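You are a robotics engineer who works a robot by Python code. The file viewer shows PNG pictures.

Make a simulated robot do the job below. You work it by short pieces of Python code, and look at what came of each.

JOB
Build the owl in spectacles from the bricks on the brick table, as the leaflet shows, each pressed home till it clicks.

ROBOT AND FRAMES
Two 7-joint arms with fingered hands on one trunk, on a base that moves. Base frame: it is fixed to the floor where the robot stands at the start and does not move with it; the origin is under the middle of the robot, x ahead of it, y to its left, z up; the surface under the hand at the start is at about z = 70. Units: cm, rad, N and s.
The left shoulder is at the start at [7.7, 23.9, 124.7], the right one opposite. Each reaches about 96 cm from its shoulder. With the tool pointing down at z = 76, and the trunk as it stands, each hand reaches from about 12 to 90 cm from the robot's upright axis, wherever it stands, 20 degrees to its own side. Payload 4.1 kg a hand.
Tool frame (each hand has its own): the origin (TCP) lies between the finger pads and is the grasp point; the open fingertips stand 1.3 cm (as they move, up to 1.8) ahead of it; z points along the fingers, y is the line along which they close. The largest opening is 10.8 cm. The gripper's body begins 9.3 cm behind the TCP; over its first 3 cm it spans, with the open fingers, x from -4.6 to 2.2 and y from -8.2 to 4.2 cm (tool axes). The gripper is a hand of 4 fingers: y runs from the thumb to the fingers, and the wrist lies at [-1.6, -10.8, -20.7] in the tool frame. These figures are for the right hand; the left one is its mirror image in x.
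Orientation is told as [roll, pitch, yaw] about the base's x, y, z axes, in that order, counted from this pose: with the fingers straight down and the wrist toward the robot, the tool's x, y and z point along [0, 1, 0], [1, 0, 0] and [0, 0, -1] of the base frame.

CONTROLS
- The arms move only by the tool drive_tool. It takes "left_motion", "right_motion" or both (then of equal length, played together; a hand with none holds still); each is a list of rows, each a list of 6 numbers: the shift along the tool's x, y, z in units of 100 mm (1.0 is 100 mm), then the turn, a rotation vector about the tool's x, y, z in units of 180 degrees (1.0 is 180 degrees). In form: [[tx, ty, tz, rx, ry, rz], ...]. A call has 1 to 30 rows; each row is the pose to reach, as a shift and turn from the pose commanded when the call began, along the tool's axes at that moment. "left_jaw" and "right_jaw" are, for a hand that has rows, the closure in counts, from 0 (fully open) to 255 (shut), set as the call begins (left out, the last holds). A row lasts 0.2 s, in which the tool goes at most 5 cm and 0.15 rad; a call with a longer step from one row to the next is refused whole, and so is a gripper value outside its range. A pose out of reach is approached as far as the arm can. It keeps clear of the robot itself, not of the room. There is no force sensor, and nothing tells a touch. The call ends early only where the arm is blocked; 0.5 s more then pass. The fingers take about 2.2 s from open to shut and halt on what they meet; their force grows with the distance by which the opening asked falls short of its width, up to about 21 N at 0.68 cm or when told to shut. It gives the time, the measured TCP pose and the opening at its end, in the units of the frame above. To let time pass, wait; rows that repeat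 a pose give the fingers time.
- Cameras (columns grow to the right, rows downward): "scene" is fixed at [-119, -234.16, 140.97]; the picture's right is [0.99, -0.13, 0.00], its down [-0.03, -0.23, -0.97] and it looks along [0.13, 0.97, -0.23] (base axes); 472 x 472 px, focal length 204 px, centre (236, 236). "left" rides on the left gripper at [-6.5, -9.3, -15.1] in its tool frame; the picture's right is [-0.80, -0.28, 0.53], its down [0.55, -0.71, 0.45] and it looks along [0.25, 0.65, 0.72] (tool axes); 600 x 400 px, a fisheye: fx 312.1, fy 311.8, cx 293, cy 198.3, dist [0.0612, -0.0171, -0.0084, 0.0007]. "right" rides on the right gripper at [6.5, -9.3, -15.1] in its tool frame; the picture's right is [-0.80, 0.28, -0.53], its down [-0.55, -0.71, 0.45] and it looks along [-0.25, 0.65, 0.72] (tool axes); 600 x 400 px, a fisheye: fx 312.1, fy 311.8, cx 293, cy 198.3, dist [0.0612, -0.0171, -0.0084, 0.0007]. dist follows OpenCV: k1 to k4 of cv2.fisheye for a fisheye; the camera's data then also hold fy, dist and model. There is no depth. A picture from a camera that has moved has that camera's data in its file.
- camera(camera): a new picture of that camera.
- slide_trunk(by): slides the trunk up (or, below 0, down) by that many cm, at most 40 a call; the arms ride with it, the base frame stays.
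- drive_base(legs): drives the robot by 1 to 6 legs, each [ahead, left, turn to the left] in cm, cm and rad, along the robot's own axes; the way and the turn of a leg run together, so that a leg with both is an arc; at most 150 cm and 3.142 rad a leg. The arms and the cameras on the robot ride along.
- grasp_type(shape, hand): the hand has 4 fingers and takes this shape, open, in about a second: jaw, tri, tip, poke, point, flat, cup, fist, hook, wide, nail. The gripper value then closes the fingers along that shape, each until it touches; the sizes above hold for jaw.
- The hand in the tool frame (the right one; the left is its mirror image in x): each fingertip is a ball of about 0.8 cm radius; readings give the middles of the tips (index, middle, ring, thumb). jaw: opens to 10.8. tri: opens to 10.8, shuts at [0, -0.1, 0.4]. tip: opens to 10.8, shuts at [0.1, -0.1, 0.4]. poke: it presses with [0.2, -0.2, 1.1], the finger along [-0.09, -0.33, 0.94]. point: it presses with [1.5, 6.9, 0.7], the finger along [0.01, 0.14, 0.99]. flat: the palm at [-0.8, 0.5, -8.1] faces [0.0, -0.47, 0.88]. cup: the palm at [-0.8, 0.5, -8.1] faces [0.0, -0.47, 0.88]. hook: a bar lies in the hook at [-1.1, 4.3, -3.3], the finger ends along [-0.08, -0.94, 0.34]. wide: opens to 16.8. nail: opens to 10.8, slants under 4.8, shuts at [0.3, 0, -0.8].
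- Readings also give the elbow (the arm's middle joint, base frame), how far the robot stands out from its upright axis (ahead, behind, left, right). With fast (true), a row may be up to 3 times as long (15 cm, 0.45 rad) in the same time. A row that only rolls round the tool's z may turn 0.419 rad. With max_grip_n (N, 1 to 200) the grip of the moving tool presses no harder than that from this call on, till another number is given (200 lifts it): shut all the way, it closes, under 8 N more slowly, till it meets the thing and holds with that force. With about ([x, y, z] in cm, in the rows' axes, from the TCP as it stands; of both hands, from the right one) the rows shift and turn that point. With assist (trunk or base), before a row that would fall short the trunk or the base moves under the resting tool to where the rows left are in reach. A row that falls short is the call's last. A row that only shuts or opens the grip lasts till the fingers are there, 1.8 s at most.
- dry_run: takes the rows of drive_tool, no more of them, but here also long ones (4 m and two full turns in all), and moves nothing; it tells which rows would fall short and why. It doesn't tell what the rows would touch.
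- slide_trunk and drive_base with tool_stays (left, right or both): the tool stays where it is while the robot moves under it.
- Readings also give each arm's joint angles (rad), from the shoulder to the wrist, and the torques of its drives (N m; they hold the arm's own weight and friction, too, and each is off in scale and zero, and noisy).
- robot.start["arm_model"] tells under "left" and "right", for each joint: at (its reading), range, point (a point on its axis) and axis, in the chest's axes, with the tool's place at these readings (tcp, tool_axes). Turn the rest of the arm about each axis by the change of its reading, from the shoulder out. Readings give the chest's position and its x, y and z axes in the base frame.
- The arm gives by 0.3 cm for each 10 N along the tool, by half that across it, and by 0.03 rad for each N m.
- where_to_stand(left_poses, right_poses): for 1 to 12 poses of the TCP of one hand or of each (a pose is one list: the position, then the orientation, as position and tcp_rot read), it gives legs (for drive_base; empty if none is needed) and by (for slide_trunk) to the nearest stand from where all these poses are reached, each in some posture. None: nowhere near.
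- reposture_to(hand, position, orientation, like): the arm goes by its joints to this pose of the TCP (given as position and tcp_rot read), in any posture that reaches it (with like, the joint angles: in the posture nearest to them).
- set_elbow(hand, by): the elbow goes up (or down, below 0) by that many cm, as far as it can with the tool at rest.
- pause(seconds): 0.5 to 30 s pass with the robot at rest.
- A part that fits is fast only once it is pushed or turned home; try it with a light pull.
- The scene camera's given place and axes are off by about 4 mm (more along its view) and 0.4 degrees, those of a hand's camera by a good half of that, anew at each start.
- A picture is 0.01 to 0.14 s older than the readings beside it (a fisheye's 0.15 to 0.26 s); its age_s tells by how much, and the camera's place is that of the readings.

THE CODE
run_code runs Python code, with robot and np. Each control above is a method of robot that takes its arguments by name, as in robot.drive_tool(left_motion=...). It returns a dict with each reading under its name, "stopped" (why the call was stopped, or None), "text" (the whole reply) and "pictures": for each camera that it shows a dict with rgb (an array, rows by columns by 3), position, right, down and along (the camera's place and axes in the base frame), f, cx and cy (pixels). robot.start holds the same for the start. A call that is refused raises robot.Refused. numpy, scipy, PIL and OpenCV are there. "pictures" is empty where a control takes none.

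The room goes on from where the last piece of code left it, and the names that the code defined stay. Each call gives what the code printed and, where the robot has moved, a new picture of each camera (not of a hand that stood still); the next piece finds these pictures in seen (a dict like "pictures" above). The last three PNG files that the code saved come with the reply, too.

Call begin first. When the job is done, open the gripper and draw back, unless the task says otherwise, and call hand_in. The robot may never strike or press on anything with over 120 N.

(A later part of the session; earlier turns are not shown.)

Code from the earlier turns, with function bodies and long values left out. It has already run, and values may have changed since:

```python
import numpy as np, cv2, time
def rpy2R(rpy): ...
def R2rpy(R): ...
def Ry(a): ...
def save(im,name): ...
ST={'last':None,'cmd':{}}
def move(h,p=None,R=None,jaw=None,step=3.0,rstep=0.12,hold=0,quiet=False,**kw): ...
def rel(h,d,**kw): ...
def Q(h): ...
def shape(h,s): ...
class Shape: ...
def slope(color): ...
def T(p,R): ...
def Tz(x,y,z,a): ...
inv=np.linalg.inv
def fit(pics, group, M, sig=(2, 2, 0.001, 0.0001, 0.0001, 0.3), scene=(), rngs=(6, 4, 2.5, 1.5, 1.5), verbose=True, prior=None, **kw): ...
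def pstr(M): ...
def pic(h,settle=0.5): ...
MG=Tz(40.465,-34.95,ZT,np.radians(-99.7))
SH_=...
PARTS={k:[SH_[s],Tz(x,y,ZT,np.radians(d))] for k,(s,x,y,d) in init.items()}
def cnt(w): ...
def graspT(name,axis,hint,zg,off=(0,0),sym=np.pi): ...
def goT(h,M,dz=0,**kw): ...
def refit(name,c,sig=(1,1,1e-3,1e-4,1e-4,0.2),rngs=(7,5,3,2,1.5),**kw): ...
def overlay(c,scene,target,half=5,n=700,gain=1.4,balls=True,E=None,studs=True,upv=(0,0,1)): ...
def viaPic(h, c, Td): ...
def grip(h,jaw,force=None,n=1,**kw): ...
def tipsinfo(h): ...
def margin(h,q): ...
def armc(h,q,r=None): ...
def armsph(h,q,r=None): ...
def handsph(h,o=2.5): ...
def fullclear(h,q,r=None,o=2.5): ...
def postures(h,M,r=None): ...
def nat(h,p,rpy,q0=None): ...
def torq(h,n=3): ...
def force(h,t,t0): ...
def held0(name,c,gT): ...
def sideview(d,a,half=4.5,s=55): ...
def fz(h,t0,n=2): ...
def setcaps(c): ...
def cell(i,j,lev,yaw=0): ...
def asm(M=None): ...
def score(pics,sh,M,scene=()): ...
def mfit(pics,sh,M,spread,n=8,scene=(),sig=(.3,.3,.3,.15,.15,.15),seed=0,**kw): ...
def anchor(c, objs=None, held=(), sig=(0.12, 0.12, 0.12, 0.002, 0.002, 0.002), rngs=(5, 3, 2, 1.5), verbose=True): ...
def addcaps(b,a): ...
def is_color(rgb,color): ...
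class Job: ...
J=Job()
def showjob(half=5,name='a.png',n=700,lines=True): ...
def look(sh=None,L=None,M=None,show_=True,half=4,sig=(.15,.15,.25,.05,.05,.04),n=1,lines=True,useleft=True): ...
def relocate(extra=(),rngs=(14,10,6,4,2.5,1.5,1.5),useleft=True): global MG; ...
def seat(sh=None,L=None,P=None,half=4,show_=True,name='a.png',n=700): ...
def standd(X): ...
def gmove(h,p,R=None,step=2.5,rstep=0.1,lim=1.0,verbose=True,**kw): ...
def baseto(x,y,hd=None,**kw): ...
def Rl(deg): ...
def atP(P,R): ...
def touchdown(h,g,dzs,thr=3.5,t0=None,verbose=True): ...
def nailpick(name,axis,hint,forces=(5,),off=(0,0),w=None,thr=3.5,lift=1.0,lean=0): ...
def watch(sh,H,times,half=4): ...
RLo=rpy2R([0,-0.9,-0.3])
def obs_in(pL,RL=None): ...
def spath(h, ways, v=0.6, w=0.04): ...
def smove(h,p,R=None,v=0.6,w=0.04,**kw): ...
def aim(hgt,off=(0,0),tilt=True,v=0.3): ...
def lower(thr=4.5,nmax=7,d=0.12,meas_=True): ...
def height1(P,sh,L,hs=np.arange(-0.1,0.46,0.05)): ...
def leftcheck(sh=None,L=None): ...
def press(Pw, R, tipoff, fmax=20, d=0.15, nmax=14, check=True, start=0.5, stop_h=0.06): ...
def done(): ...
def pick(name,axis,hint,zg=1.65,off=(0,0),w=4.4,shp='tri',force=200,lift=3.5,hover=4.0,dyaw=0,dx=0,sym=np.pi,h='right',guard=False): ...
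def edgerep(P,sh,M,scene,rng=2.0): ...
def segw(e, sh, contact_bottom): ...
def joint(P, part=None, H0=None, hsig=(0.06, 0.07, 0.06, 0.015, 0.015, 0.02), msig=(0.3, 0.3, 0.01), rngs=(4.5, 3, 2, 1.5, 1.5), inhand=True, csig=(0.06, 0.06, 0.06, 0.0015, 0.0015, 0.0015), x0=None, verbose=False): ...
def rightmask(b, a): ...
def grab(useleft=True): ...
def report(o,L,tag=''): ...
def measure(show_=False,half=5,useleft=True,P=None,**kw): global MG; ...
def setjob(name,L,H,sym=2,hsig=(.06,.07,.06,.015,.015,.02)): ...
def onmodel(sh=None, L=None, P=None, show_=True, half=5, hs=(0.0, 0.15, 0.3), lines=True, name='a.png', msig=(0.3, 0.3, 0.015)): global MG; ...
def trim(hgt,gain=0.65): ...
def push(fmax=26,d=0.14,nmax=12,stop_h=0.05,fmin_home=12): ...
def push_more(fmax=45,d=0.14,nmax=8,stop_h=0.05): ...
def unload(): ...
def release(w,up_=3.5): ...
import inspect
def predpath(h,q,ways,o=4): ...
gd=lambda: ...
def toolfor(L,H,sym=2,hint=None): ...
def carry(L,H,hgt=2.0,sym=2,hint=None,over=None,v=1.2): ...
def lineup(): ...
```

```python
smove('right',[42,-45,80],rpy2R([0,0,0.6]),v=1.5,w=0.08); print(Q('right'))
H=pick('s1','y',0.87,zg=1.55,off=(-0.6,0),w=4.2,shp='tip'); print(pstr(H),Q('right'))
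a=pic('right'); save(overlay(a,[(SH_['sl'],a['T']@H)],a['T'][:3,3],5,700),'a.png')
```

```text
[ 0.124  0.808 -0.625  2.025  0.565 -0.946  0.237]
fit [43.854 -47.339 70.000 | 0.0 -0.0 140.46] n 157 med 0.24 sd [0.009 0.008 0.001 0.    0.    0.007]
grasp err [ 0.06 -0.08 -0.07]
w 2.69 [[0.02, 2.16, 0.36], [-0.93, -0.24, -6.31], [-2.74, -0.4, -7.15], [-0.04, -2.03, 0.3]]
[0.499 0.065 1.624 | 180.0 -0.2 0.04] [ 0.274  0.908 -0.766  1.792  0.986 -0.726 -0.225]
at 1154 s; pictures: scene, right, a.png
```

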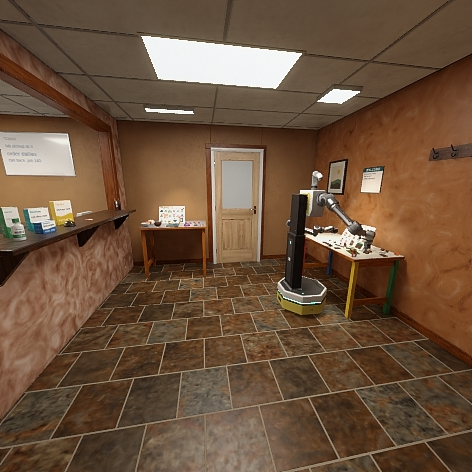

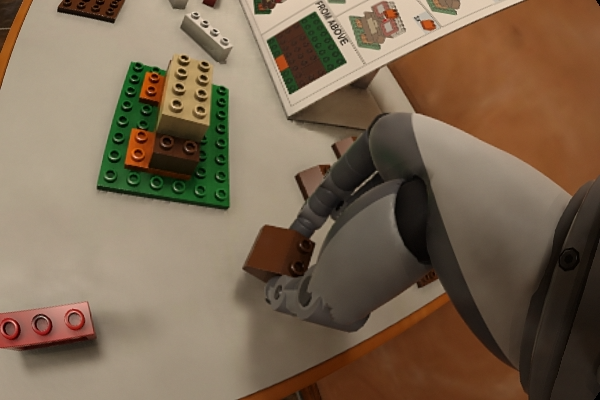

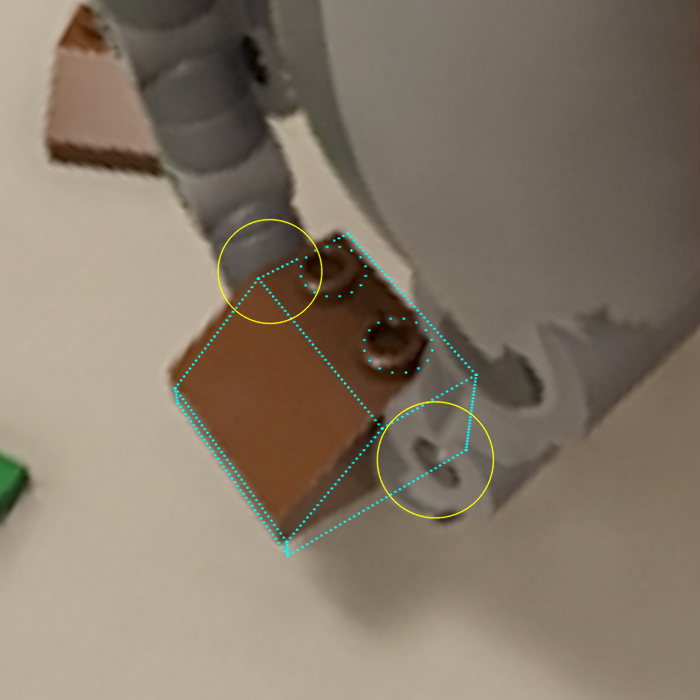

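```python
L=cell(0.5,2.5,5,np.pi)
carry(Tz(-0.5,0,0,0)@L,H,hgt=2.6,sym=1,over=3.5)
obs_in([39,-20,81.5])
setjob('s1',L,H,sym=1,hsig=(0.12,0.1,0.1,0.03,0.08,0.05))
measure(True,6)
```

```text
right [ 41.12 -29.92  77.3 ] [ 0.103  0.208 -0.752  1.838 -0.323 -1.417  1.014]
left [ 38.94 -19.87  81.44] [-0.127  0.246 -0.747  1.581 -1.936 -0.461  2.089] [-5.78, 11.85, 91.48] [15.  19.9 44.7 76. ]
   off [-0.8  0.1  2.7] rot [-0.4 -0.4  0.3] | dH [ 0.1   0.05 -0.11] [ 0.2 -0.2 -0.1] | dG [-0.04  0.02] -0.0 | zmax 1.3 n 96
at 1163 s; pictures: scene, right, left, a.png
```

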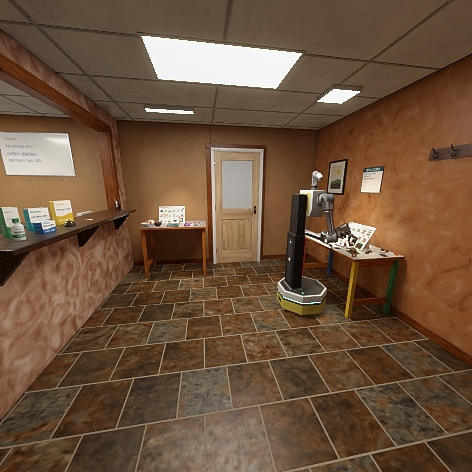

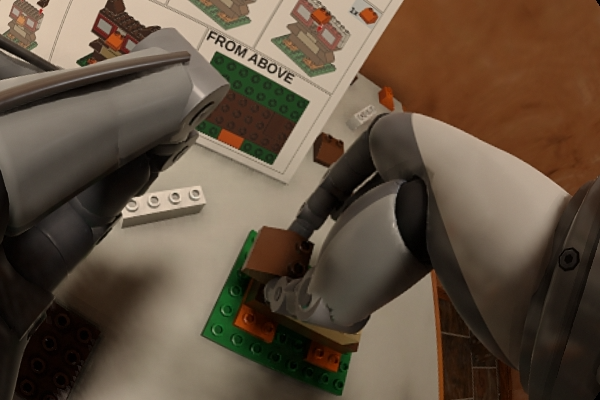

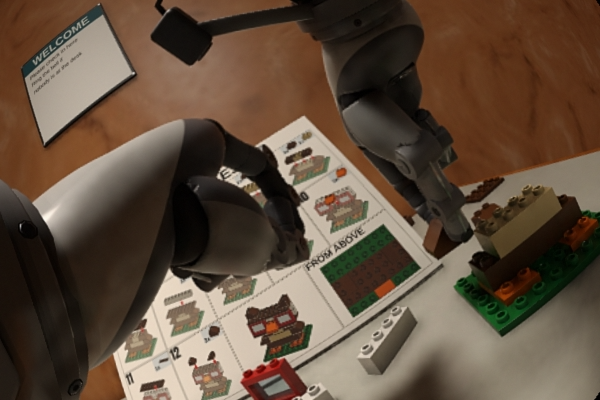

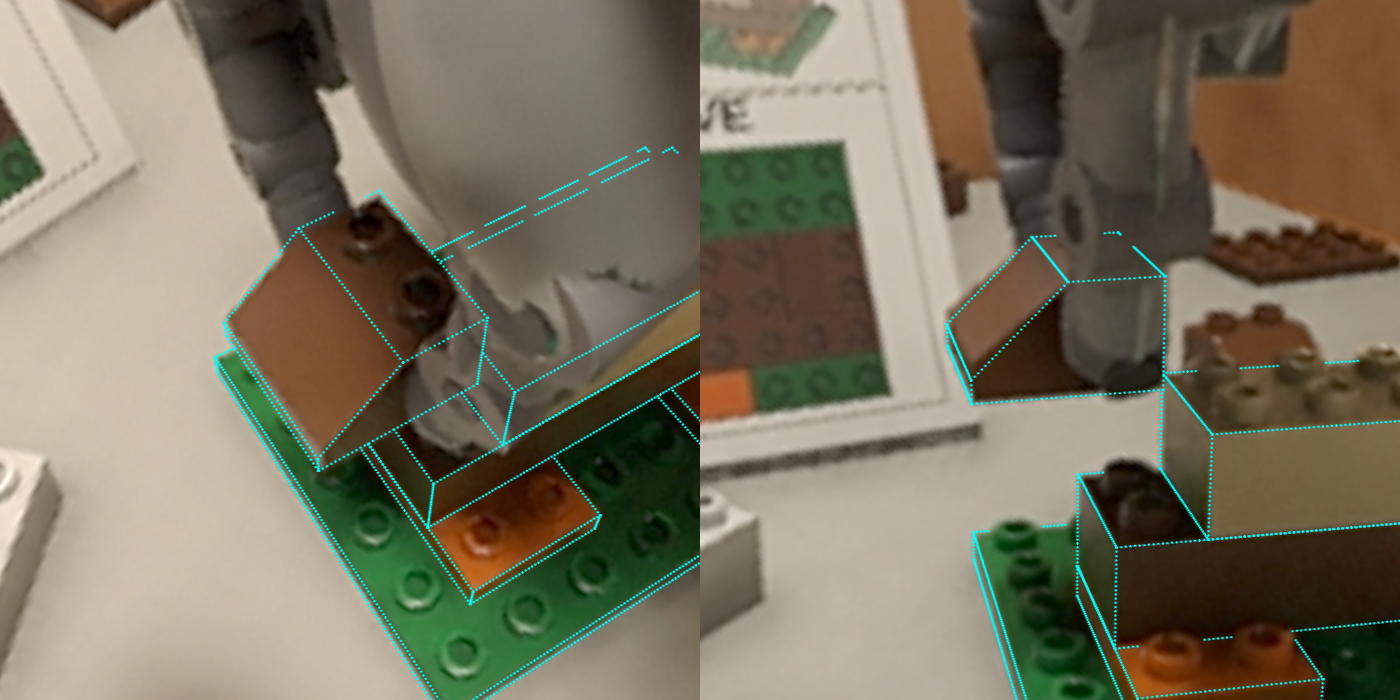

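```python
move('left',[39,-16.5,80.5],RLo,quiet=True,step=1.5)
aim(1.6,off=(-0.35,0)); measure()
aim(0.75,off=(-0.25,0)); measure()
aim(0.6,off=(-0.08,0)); measure(True,5)
```

```text
off [-0.42 -0.05  1.59] rot [-0.   0.3  2. ] | dH [ 0.17  0.01 -0.06] [ 0.2  0.  -2.3] | dG [ 0.05 -0.01] 0.1 | zmax 1.3 n 120
   off [-0.11  0.06  0.8 ] rot [ 0.4 -0.5 -3.2] | dH [ 0.01  0.04 -0.1 ] [-0.4 -0.8  1. ] | dG [ 0.   -0.05] 0.1 | zmax 1.7 n 96
   off [-0.1  -0.04  0.61] rot [-0.2  0.8  0.6] | dH [ 0.06  0.04 -0.06] [ 0.1  0.3 -0. ] | dG [-0.04 -0.01] 0.0 | zmax 0.8 n 104
at 1170 s; pictures: scene, right, left, a.png
```

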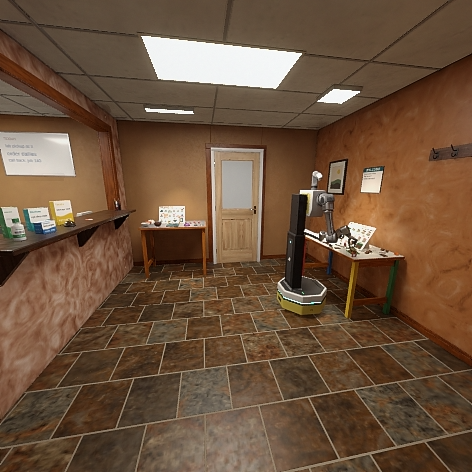

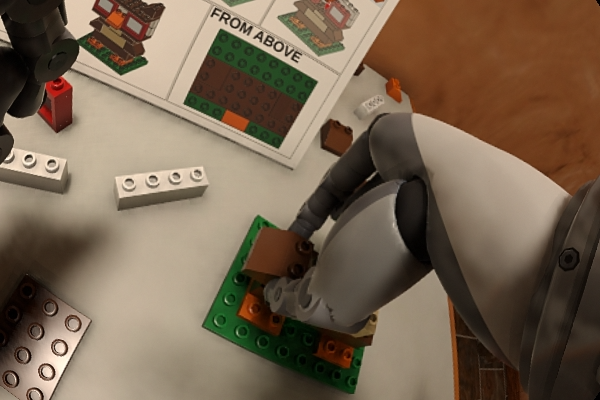

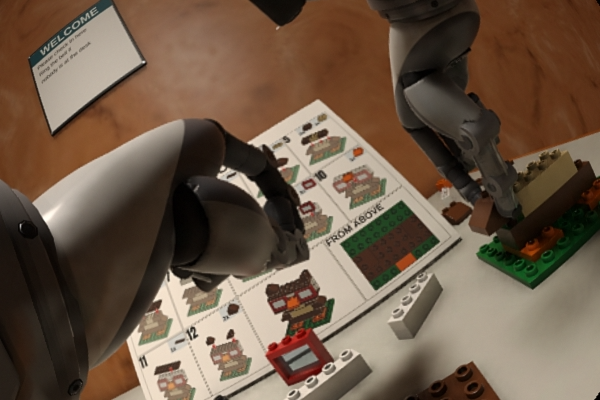

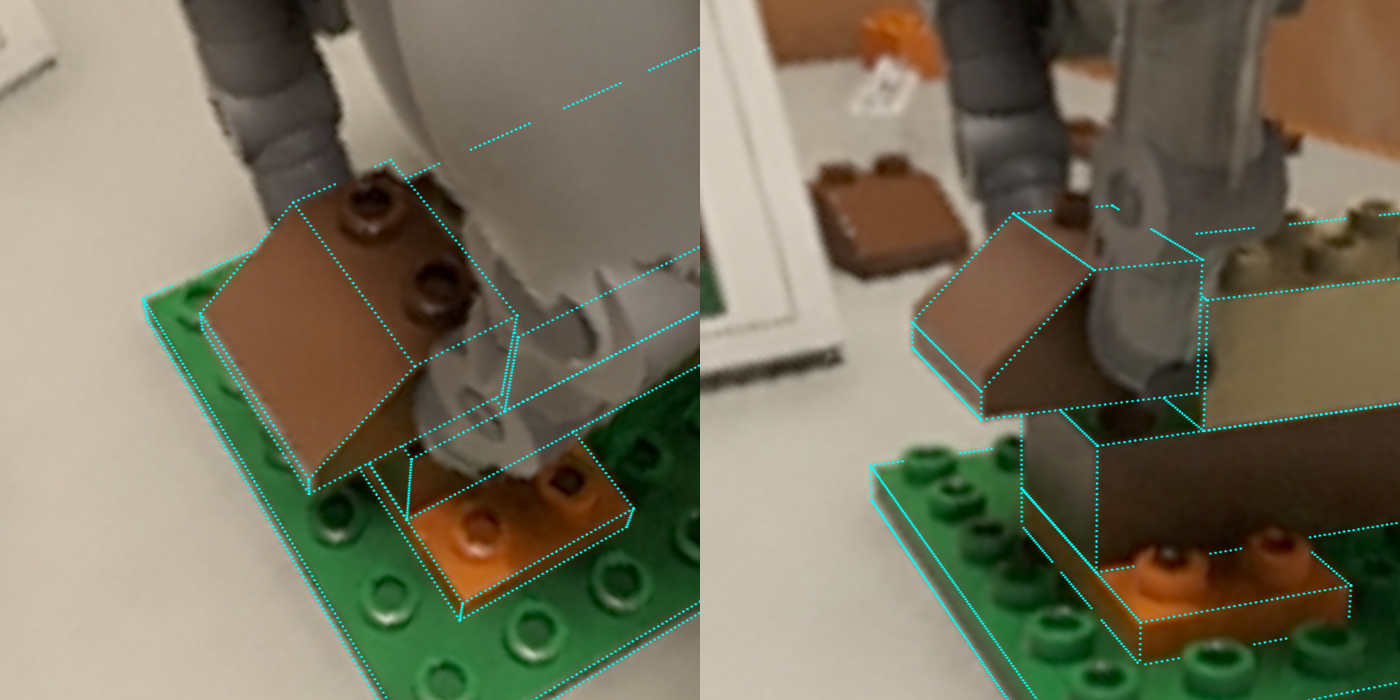

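```python
s=SH_['sl']; print(type(s),[k for k in vars(s)]); 
for k,v in vars(s).items():
    print(k, np.round(v,2).tolist() if isinstance(v,np.ndarray) and v.size<60 else (v if not isinstance(v,(list,np.ndarray)) else len(v)))
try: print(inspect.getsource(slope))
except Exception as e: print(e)
save(np.hstack([overlay(p,[],J.Mh[:3,3]+[0,0,0.6],3.2,700,balls=False,gain=2) for p in J.P]),'a.png')
save(np.hstack([overlay(p,[(J.sh,J.Mh)],J.Mh[:3,3]+[0,0,0.6],3.2,700,balls=False,gain=2) for p in J.P]),'b.png')
```

```text
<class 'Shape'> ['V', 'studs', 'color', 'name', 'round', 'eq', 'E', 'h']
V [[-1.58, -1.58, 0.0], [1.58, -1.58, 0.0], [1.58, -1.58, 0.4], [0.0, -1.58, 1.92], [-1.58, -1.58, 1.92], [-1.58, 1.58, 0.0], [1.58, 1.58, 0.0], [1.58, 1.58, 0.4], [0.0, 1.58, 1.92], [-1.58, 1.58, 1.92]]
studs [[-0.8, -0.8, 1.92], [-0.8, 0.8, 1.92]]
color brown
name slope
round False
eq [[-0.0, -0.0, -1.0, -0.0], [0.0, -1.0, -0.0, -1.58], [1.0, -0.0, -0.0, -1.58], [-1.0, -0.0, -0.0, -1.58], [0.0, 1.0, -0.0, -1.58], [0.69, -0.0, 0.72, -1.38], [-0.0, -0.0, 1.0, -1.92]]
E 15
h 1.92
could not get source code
at 1170 s; pictures: a.png, b.png
```

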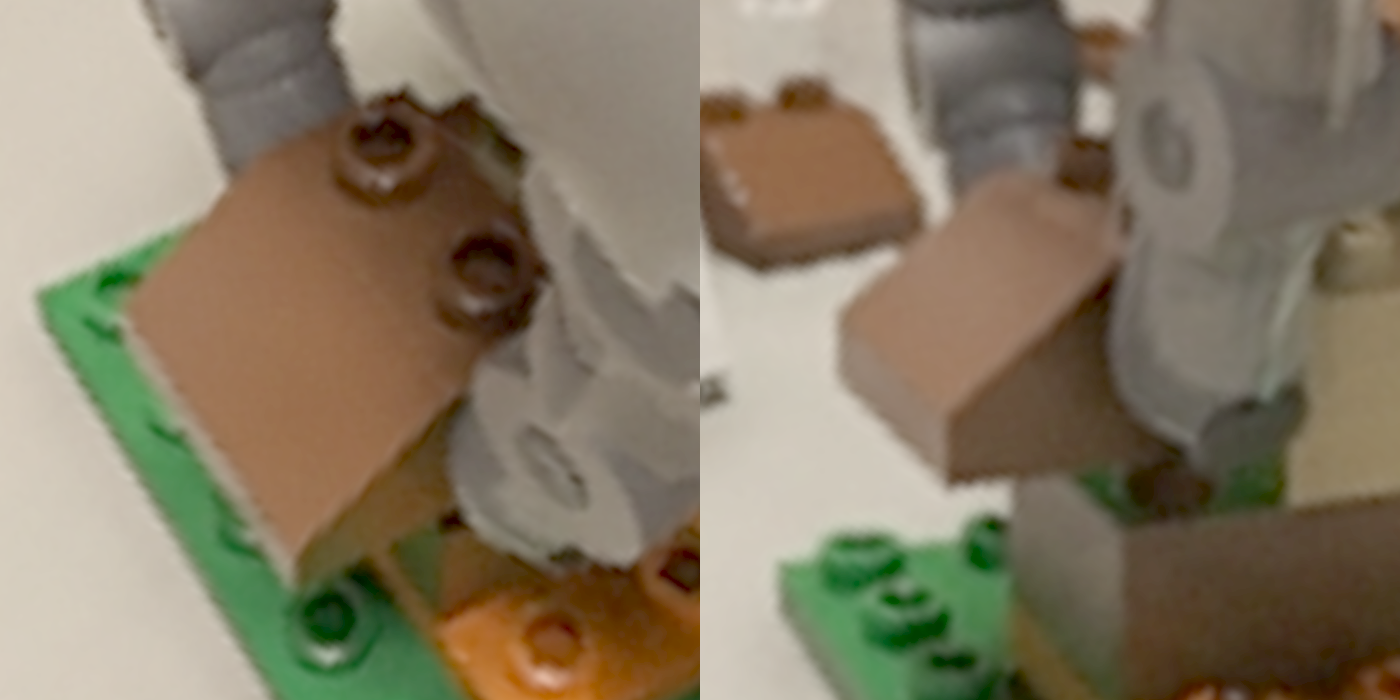

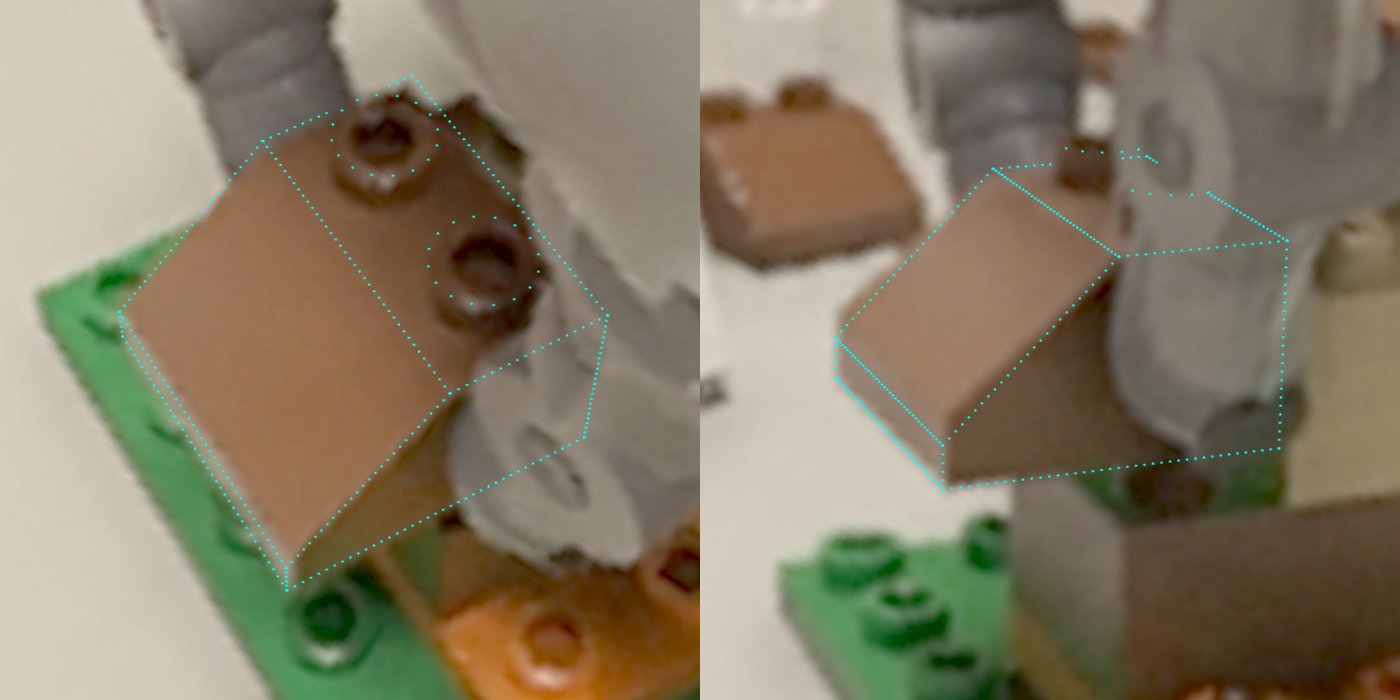

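```python
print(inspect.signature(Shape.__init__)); print(SH_['beak'].V.round(2).tolist(), SH_['beak'].studs, SH_['beak'].color)
def mkslope(lip,color='brown',name='slope',base_=None):
    b=base_ or SH_['sl']; V=b.V.copy(); k=(V[:,2]>0.1)&(V[:,2]<1.0); V[k,2]=lip
    return Shape(V,b.studs,color,name)
for lip in [0.4,0.5,0.56,0.62,0.68,0.74]:
    s=mkslope(lip)
    M=fit(J.P,s,J.Mh,sig=(.2,.2,.2,.05,.05,.05),scene=asm(),rngs=(3,2,1.5,1.5),verbose=False)
    print(lip,round(score(J.P,s,M,asm()),1),pstr(inv(MG@J.L)@M))
```

```text
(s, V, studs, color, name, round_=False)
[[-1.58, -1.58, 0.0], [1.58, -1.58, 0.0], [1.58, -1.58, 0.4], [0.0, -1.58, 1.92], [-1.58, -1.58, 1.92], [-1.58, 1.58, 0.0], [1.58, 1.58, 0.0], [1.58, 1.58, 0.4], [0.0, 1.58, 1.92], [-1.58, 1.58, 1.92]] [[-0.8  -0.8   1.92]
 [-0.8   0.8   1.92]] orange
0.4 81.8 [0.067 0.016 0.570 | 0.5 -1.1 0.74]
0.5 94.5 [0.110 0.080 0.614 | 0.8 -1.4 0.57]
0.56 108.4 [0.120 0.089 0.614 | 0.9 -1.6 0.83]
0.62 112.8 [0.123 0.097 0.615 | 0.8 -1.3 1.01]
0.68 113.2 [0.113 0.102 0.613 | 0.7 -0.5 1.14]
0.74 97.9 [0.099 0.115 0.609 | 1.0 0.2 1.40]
at 1170 s; pictures: none, as the robot has not moved
```

```python
SH_['sl']=mkslope(0.64); SH_['beak']=mkslope(0.64,'orange','beak')
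for n in ['s1','s2','s3','s4']: PARTS[n][0]=SH_['sl']
PARTS['beak'][0]=SH_['beak']; J.sh=SH_['sl']
measure(); aim(0.55,off=(-0.04,0)); measure()
if np.abs(J.err[:2]).max()>0.1: trim(0.52); measure()
push(fmax=16,fmin_home=9)
showjob(4)
```

```text
off [-0.11 -0.09  0.61] rot [-0.4  0.2  1. ] | dH [ 0.06 -0.   -0.06] [ 0.4 -0.4 -0.4] | dG [ 0. -0.] -0.0 | zmax 0.9 n 162
   off [-0.06  0.02  0.52] rot [-0.1  0.3  0.5] | dH [ 0.07 -0.   -0.05] [ 0.4 -0.3 -0.7] | dG [ 0.02 -0.  ] -0.1 | zmax 1.0 n 173
F [-0.   0.   0.1]   off [-0.07 -0.04  0.42] rot [-0.2  0.7  0.5] | dH [ 0.06 -0.04 -0.06] [ 0.4  0.  -0.7] | dG [0.01 0.07] 0.0 | zmax 1.9 n 176
F [-0.8 -0.2  4.5]   off [-0.09 -0.05  0.37] rot [-0.1 -0.9  0.9] | dH [ 0.04 -0.04 -0.06] [ 0.5 -1.5 -1.1] | dG [-0.01 -0.01] 0.0 | zmax 1.7 n 154
F [-0.8  0.5  5.7]   off [-0.09 -0.04  0.38] rot [-0.  -0.6  0.8] | dH [ 0.05 -0.04 -0.06] [ 0.5 -1.2 -1. ] | dG [-0.01 -0.03] 0.0 | zmax 1.4 n 157
F [-2.6  0.3 11. ]   off [-0.09 -0.03  0.32] rot [ 0.6 -0.7  0. ] | dH [ 0.01 -0.04 -0.07] [-0.1 -1.3 -0.2] | dG [ 0.05 -0.04] -0.0 | zmax 1.1 n 109
F [ 0.2 -0.1  3. ]   off [ 0.04  0.06 -0.03] rot [ 0.6 -0.7 -0.8] | dH [ 0.03 -0.13 -0.03] [-0.1  0.  -0.7] | dG [-0.13  0.18] 1.5 | zmax 1.2 n 148
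F [-0.9 -1.   6.2]   off [ 0.03  0.06 -0.03] rot [ 0.6 -0.7 -0.9] | dH [ 0.04 -0.14 -0.05] [-0.   0.  -0.6] | dG [0.   0.01] 0.1 | zmax 1.2 n 137
F [-1.6  0.   9.2]   off [ 0.02  0.03 -0.01] rot [ 0.3 -0.5 -0.8] | dH [ 0.02 -0.05 -0.06] [ 0.3  0.1 -0. ] | dG [-0.01  0.  ] 0.0 | zmax 1.0 n 150
at 1189 s; pictures: scene, right, a.png
```

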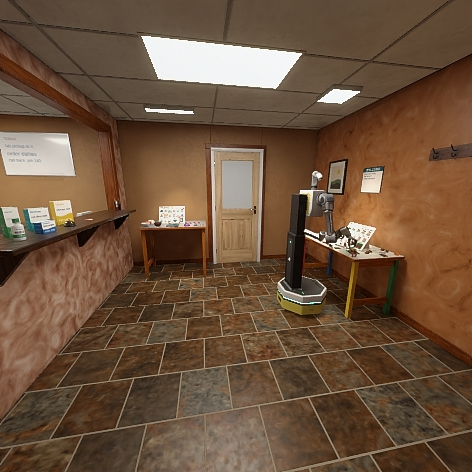

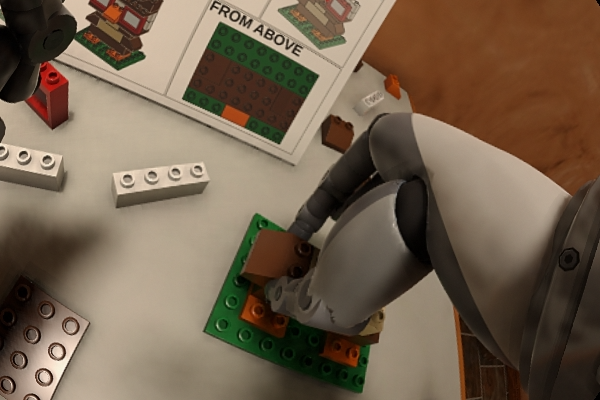

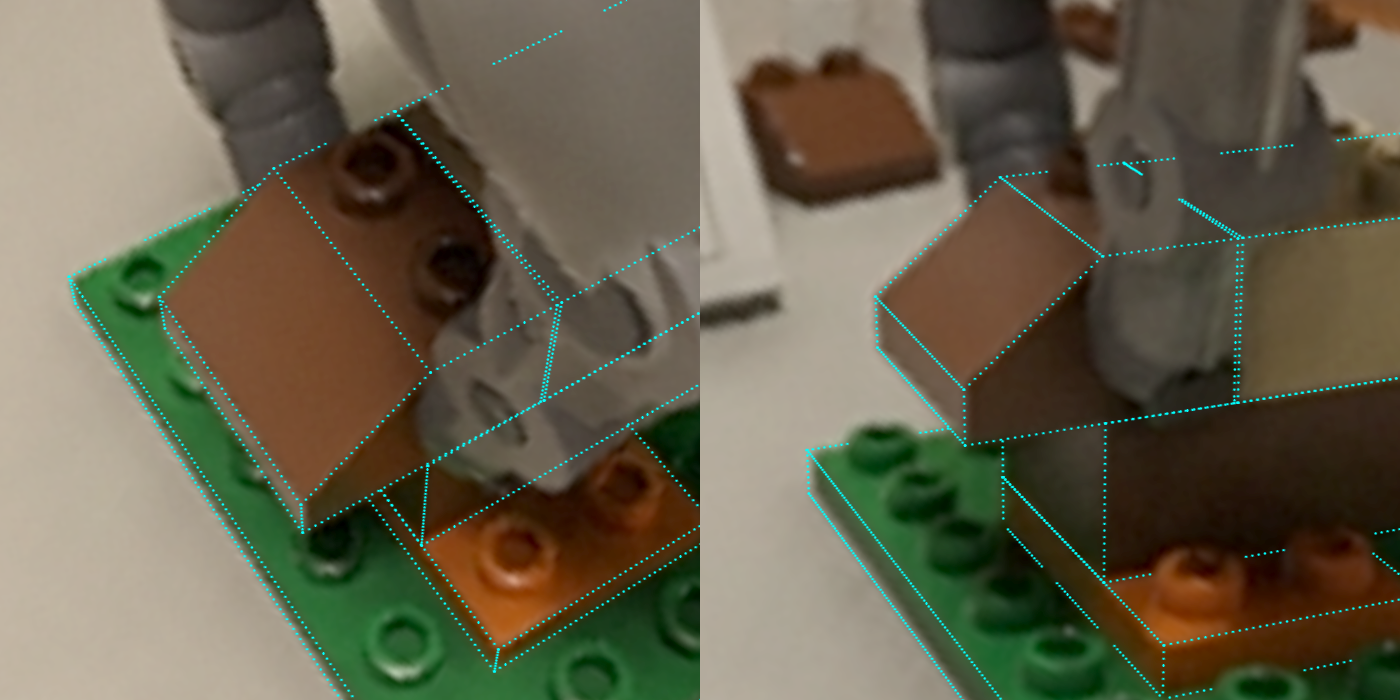

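```python
push_more(fmax=14,nmax=3,stop_h=-1)
release(4.4)
onmodel(half=6)
```

```text
F [-3.1 -0.3 13.1]   off [0.01 0.01 0.  ] rot [-0.1 -0.2 -0.7] | dH [ 0.02 -0.04 -0.05] [ 0.3  0.2 -0.1] | dG [-0.   -0.06] 0.0 | zmax 1.2 n 155
F [-5.1 -0.8 19.2]   off [0.   0.01 0.  ] rot [-0.1 -0.2 -0.6] | dH [-0.   -0.02 -0.04] [-0.   0.  -0.1] | dG [-0.  0.] -0.1 | zmax 1.1 n 154
unloaded [ 0.1 -0.1 -0.1]
  seat off [ 0.   -0.01  0.02] rot [-0.1  1.7 -0. ] | dH [ 0.   -0.01 -0.13] [-0.1  1.7 -0. ] | dG [0.09 0.02] 1.7 | zmax 1.3 n 209
   corner heights [-0.03  0.06 -0.02  0.07] [774, 787, 780]
at 1200 s; pictures: scene, right, a.png
```

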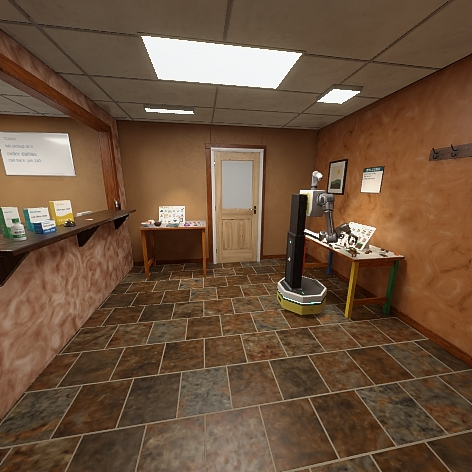

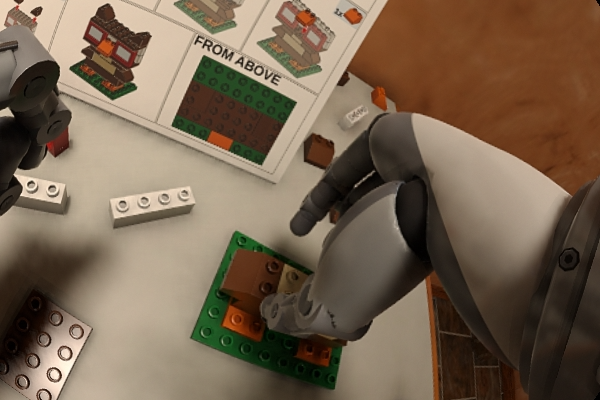

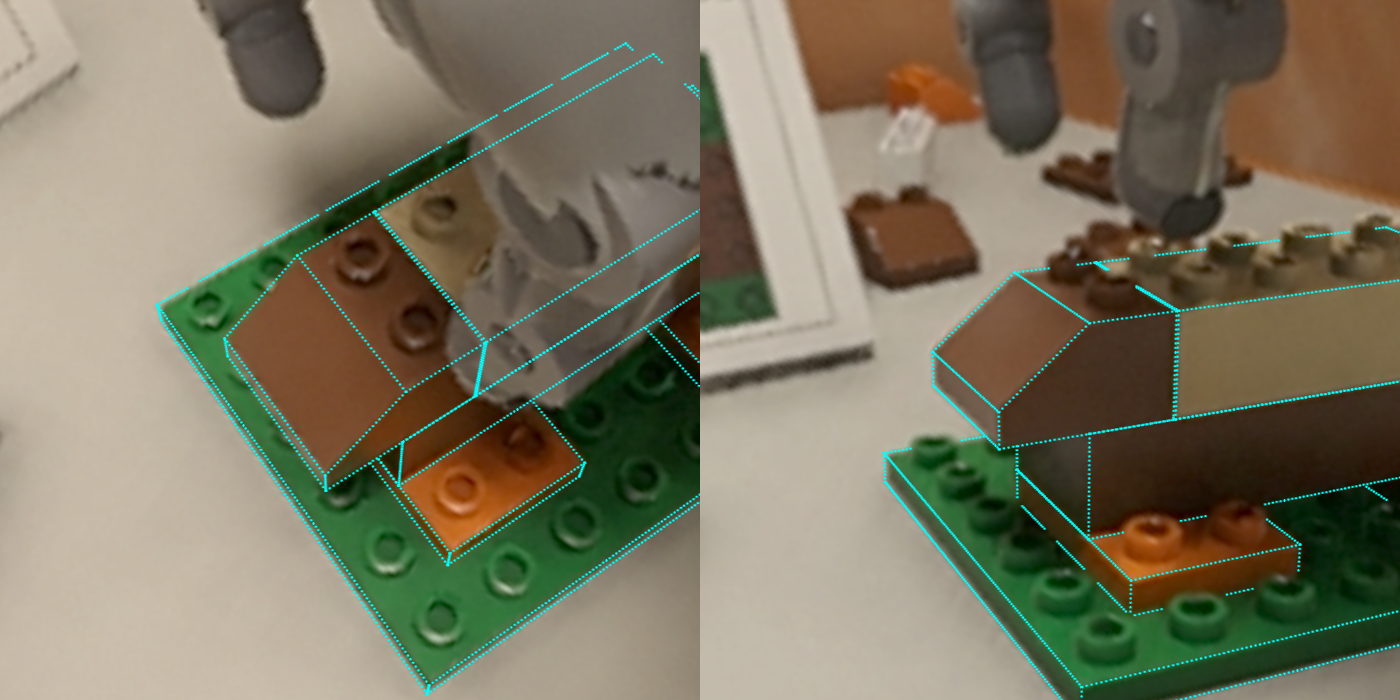

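```python
done()
move('left',[32,-4,87],RLo,quiet=True)
smove('right',[42,-40,81],v=1.5); print(Q('right'))
def pick2(name,axis,hint,zg=1.55,off=(0,0),w=4.2,shp='tip',force=200,lift=3.5,hover=3.5,X=np.eye(4),sym=np.pi,h='right',guard=False,rngs=(5,3,2,1.5),lim=1.5):
    gd=lambda: graspT(name,axis,hint,zg,off=off,sym=sym)@X
    if ST['last'][h+'_shape']!=shp: shape(h,shp)
    grip(h,cnt(w),force=200,n=2)
    g=gd()
    if guard: gmove(h,g[:3,3]+[0,0,hover],g[:3,:3],lim=lim)
    else: goT(h,g,hover,quiet=True,step=2.5)
    a=pic(h); refit(name,a,rngs=rngs); g=viaPic(h,a,gd()); ST['hoverpic']=a
    if guard: gmove(h,g[:3,3],g[:3,:3],step=1.2,lim=lim)
    else: smove(h,g[:3,3],g[:3,:3],v=0.7)
    b=pic(h); e=gd()[:3,3]-b['T'][:3,3]
    if np.abs(e).max()>0.15: rel(h,e,quiet=True); b=pic(h); e=gd()[:3,3]-b['T'][:3,3]
    print('grasp err',e.round(2)); H=inv(b['T'])@PARTS[name][1]
    grip(h,255,force=5,n=3); grip(h,255,force=force,n=3); tipsinfo(h)
    smove(h,ST['cmd'][h][0]+[0,0,lift],v=0.6)
    tp=np.array(ST['last'][h+'_fingertips']); n=2 if shp=='tri' else 1
    H[1,3]=(tp[:n,1].mean()+tp[3,1])/2
    return H
def about(c,R): return T(c,np.eye(3))@T([0,0,0],R)@T(-np.array(c,float),np.eye(3))
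Xl=about([0,0,0.35],Ry(np.radians(8)))
g=graspT('s2','y',-1.47,1.55,off=(-0.72,0))@Xl; print(pstr(g),R2rpy(g[:3,:3]))
predpath('right',Q('right'),[([44,-43,80],-0.8),([46,-43,79],g[:3,:3]),(g[:3,3]+[0,0,3.5],g[:3,:3]),(g[:3,3],g[:3,:3])],o=2.6)
```

```text
[ 0.063  0.374 -0.593  2.009 -0.154 -1.414  0.909]
[53.367 -40.523 71.547 | 180.0 -8.0 5.52] [ 1.39626340e-01 -2.22044605e-16 -1.47453407e+00]
[ 44 -43  80] [ 0.13  0.18 -0.48  1.8  -0.4  -1.65  1.26] 0.0 [14.6 20.7 38.4 85. ]
[ 46 -43  79] [ 0.23 -0.03 -0.33  1.54 -0.62 -1.79  1.79] 0.0 [10.7 15.2 35.7 85.7]
[ 53.4 -40.5  75. ] [ 0.42 -0.05 -0.31  1.15 -0.55 -1.64  1.93] 0.0 [ 3.4  7.2 28.3 86.4]
[ 53.4 -40.5  71.5] [ 0.43 -0.05 -0.32  1.04 -0.54 -1.56  2.  ] 0.0 [ 2.5  6.4 28.3 83.7]
at 1204 s; pictures: scene, right, left
```

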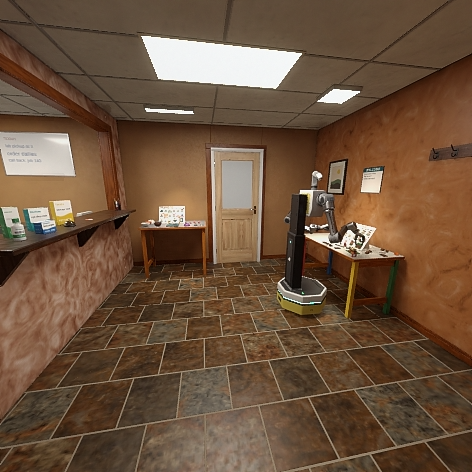

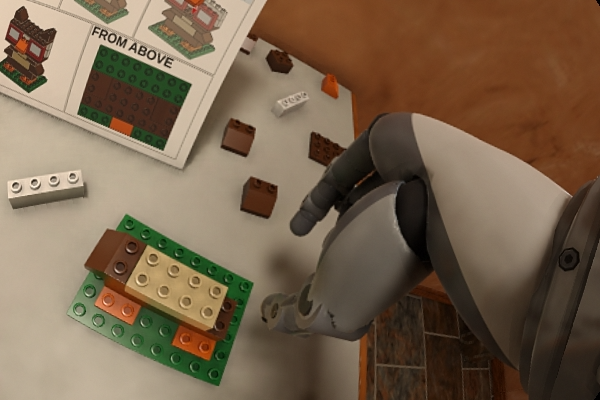

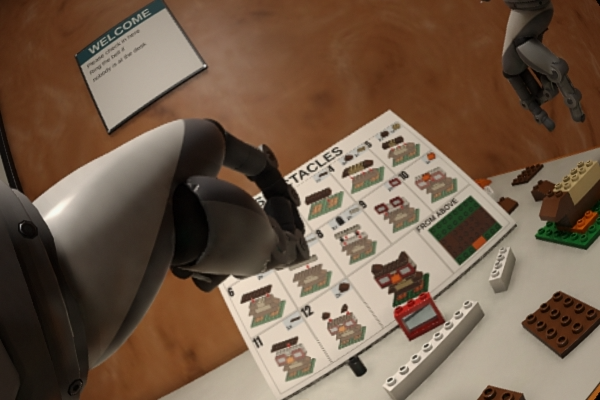

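```python
move('right',[44,-43,80],[0,0,-0.8],quiet=True); print(Q('right'))
gmove('right',[46,-43,79],g[:3,:3],lim=2)
H=pick2('s2','y',-1.47,off=(-0.72,0),X=Xl,guard=True); print(pstr(H),Q('right'))
a=pic('right'); save(np.hstack([overlay(ST['hoverpic'],[tuple(PARTS['s2'])],PARTS['s2'][1][:3,3],5,600),overlay(a,[(SH_['sl'],a['T']@H)],a['T'][:3,3],5,600)]),'a.png')
```

```text
[ 0.148  0.223 -0.532  1.806 -0.37  -1.672  1.316]
right [ 46.22 -42.84  79.06] [ 0.232  0.002 -0.372  1.552 -0.581 -1.817  1.822] [10.8 15.3 36.  85.9]
right [ 53.27 -40.35  75.01] [ 0.419 -0.026 -0.358  1.176 -0.513 -1.667  1.955] [ 3.4  7.2 28.7 86.4]
fit [52.735 -40.578 70.000 | -0.0 0.0 -174.30] n 135 med 0.08 sd [0.01  0.011 0.001 0.    0.    0.009]
right [ 53.46 -40.52  71.55] [ 0.433 -0.033 -0.363  1.051 -0.508 -1.574  2.019] [ 2.3  6.1 28.4 83.9]
grasp err [-0.13 -0.04  0.07]
w 2.27 [[-0.01, 1.94, 0.45], [-0.97, -0.19, -6.24], [-2.84, -0.38, -7.13], [-0.11, -2.21, 0.32]]
[-1.004 -0.135 1.353 | 179.9 7.9 179.93] [ 0.429 -0.021 -0.365  1.162 -0.499 -1.665  1.963]
at 1222 s; pictures: scene, right, a.png
```

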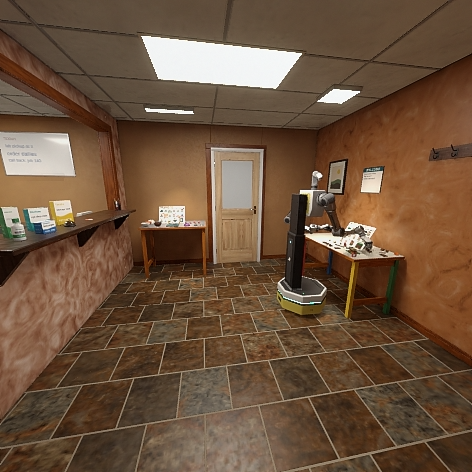

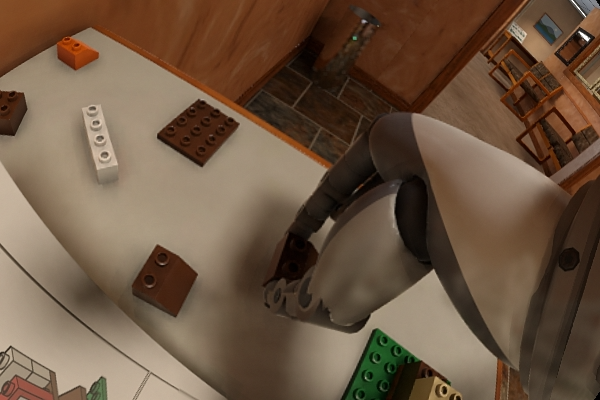

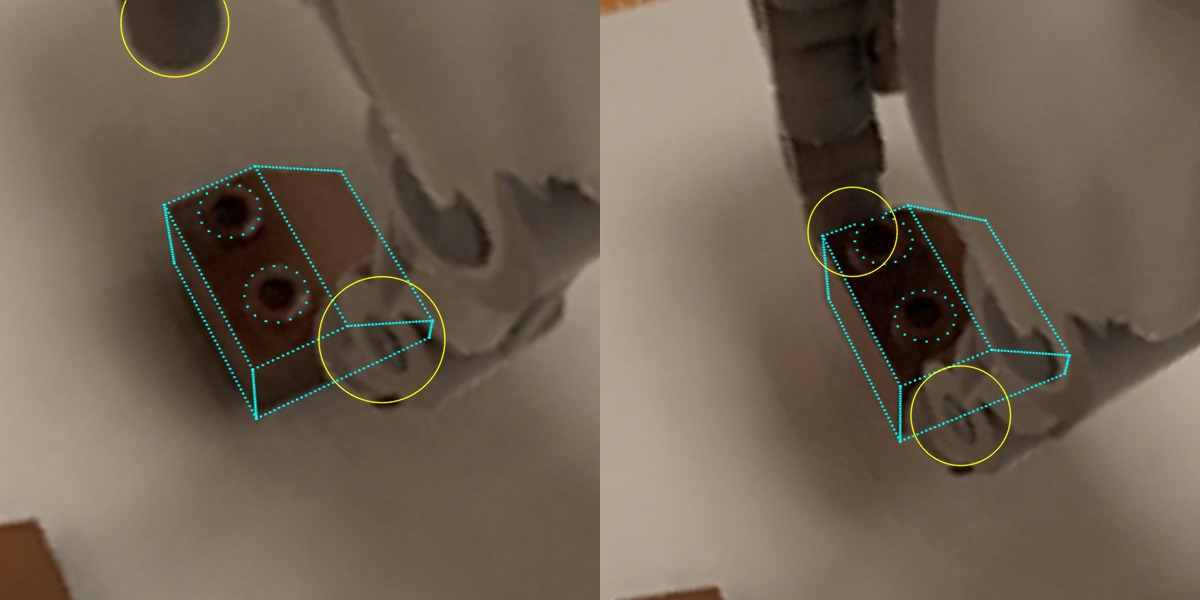

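```python
gmove('right',[47,-44,79],lim=1.5)
L=cell(6.5,2.5,5,0)
carry(Tz(0.5,0,0,0)@L,H,hgt=2.6,sym=1,over=4.5)
obs_in([37.5,-23,81])
setjob('s2',L,H,sym=1,hsig=(0.12,0.1,0.1,0.03,0.06,0.04))
measure(True,6)
```

```text
right [ 47.14 -43.77  78.95] [ 0.253  0.016 -0.353  1.527 -0.564 -1.801  1.815] [10.6 15.1 34.9 86.1]
right [ 39.74 -39.07  77.2 ] [ 0.014  0.518 -0.689  1.998 -0.068 -1.187  1.068]
left [ 37.53 -23.1   80.91] [-0.138  0.187 -0.784  1.543 -1.967 -0.496  2.07 ] [-6.46, 9.5, 91.23] [16.  21.3 46.1 75.5]
   off [0.4  0.13 2.48] rot [-0.7  0.4  0.4] | dH [0.03 0.08 0.06] [ 0.4  0.3 -0.6] | dG [-0.07  0.02] -0.0 | zmax 1.0 n 107
at 1234 s; pictures: scene, right, left, a.png
```

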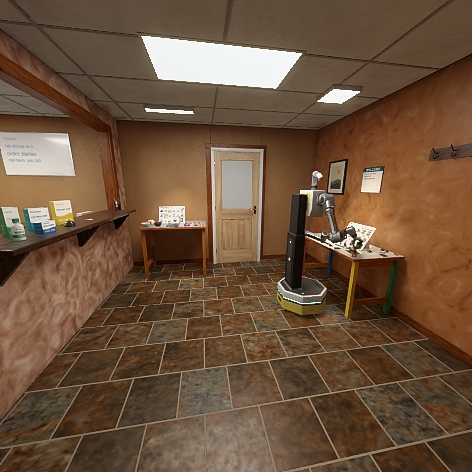

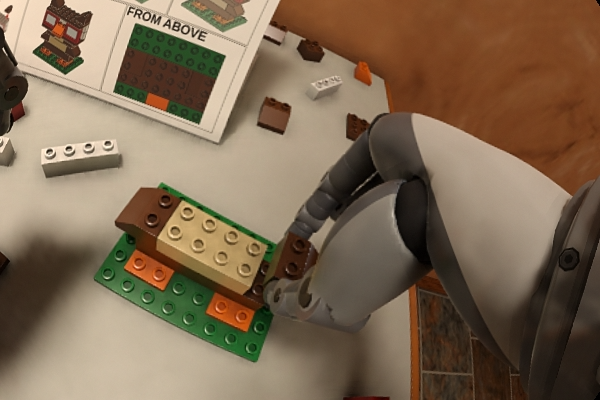

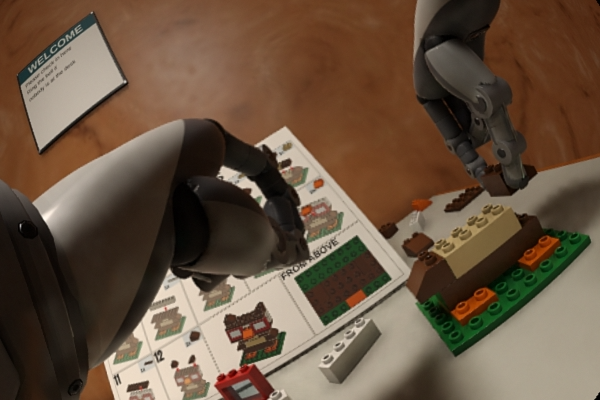

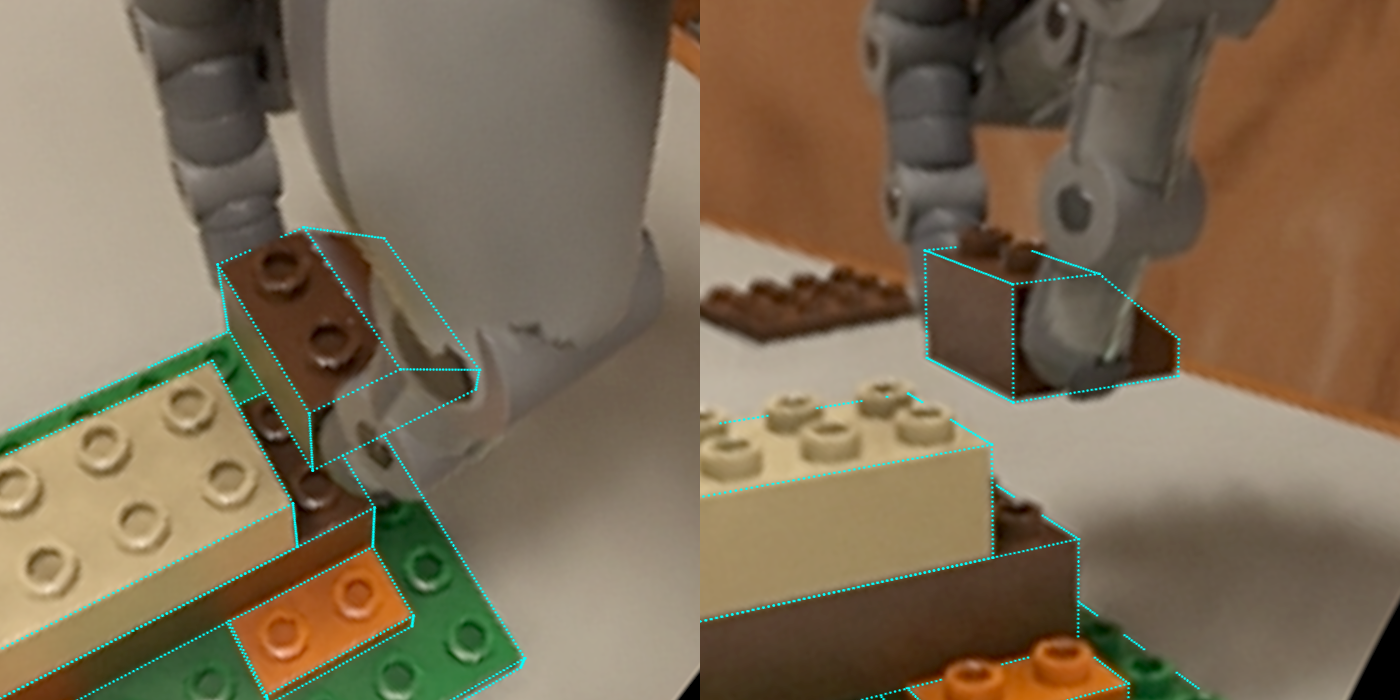

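```python
def tighten(): J.H0=J.H; J.hsig=(0.04,0.04,0.04,0.01,0.02,0.012)
def beside(sx,sy=0):
    aim(1.6,off=(0.33*sx,0.33*sy)); measure()
    aim(0.75,off=(0.22*sx,0.22*sy)); measure()
    aim(0.58,off=(0.06*sx,0.06*sy)); measure()
    for i in range(2):
        e=J.err[:2]-0.04*np.array([sx,sy])
        if np.abs(e).max()>0.08: aim(0.53,off=0.04*np.array([sx,sy])+0.35*e); measure()
aim(2.3,off=(0.4,0)); measure(); tighten()
beside(1)
push(fmax=16,fmin_home=12)
showjob(4)
```

```text
off [0.25 0.03 2.45] rot [ 0.4 -0.1  0.2] | dH [0.03 0.07 0.04] [ 0.3  0.1 -0.4] | dG [ 0.05 -0.02] -0.0 | zmax 1.2 n 112
   off [0.35 0.   1.55] rot [ 0.3 -0.1 -0.2] | dH [-0.    0.01  0.01] [-0.1 -0.1 -0.1] | dG [-0.01  0.01] -0.0 | zmax 1.0 n 82
   off [ 0.25 -0.06  0.79] rot [-0.3 -0.1 -0.2] | dH [-0.    0.01  0.01] [ 0.  0. -0.] | dG [-0.02  0.01] 0.0 | zmax 1.6 n 66
   off [0.04 0.04 0.54] rot [-0.1 -0.3 -0. ] | dH [ 0.01  0.01 -0.  ] [ 0.1 -0.2  0.3] | dG [-0.03 -0.02] -0.0 | zmax 1.9 n 51
F [-0.1 -0.   0.2]   off [-0.02  0.03  0.45] rot [ 0.  -0.2 -0.1] | dH [ 0.02  0.01 -0.01] [ 0.  -0.2  0.3] | dG [ 0.05 -0.04] -0.0 | zmax 2.2 n 76
F [-0.8  0.1  3.5]   off [-0.03 -0.04  0.36] rot [ 0.  -0.2 -0.8] | dH [0.02 0.01 0.  ] [-0.  -0.1  0.5] | dG [ 0.09 -0.02] 0.6 | zmax 0.7 n 70
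F [-1.9  0.3  6.4]   off [-0.03 -0.04  0.32] rot [ 0.2 -0.  -1.4] | dH [0.05 0.02 0.01] [-0.2 -0.   1. ] | dG [-0.  0.] 0.0 | zmax 0.8 n 65
F [-2.   0.1  7.4]   off [-0.03 -0.04  0.24] rot [ 0.4  0.  -1.7] | dH [-0.01 -0.   -0.03] [-0.2  0.1  0.2] | dG [0.01 0.01] 0.1 | zmax 1.4 n 69
F [-2.1  0.4  7.8]   off [-0.03 -0.04  0.12] rot [ 0.5  0.  -1.7] | dH [0.01 0.01 0.01] [-0.1 -0.1  0.1] | dG [-0.02 -0.03] 0.0 | zmax 1.4 n 54
F [-3.1  0.6 10.7]   off [-0.03 -0.03  0.05] rot [ 0.4 -0.3 -1.6] | dH [-0.01 -0.   -0.03] [ 0.1 -0.4 -0.1] | dG [-0.    0.02] -0.1 | zmax 1.0 n 54
F [-4.4  0.3 13.8]   off [-0.03 -0.03  0.05] rot [ 0.5 -0.9 -1.4] | dH [-0.01  0.   -0.02] [ 0.  -0.5 -0.1] | dG [0. 0.] -0.0 | zmax 1.0 n 58
at 1259 s; pictures: scene, right, a.png
```

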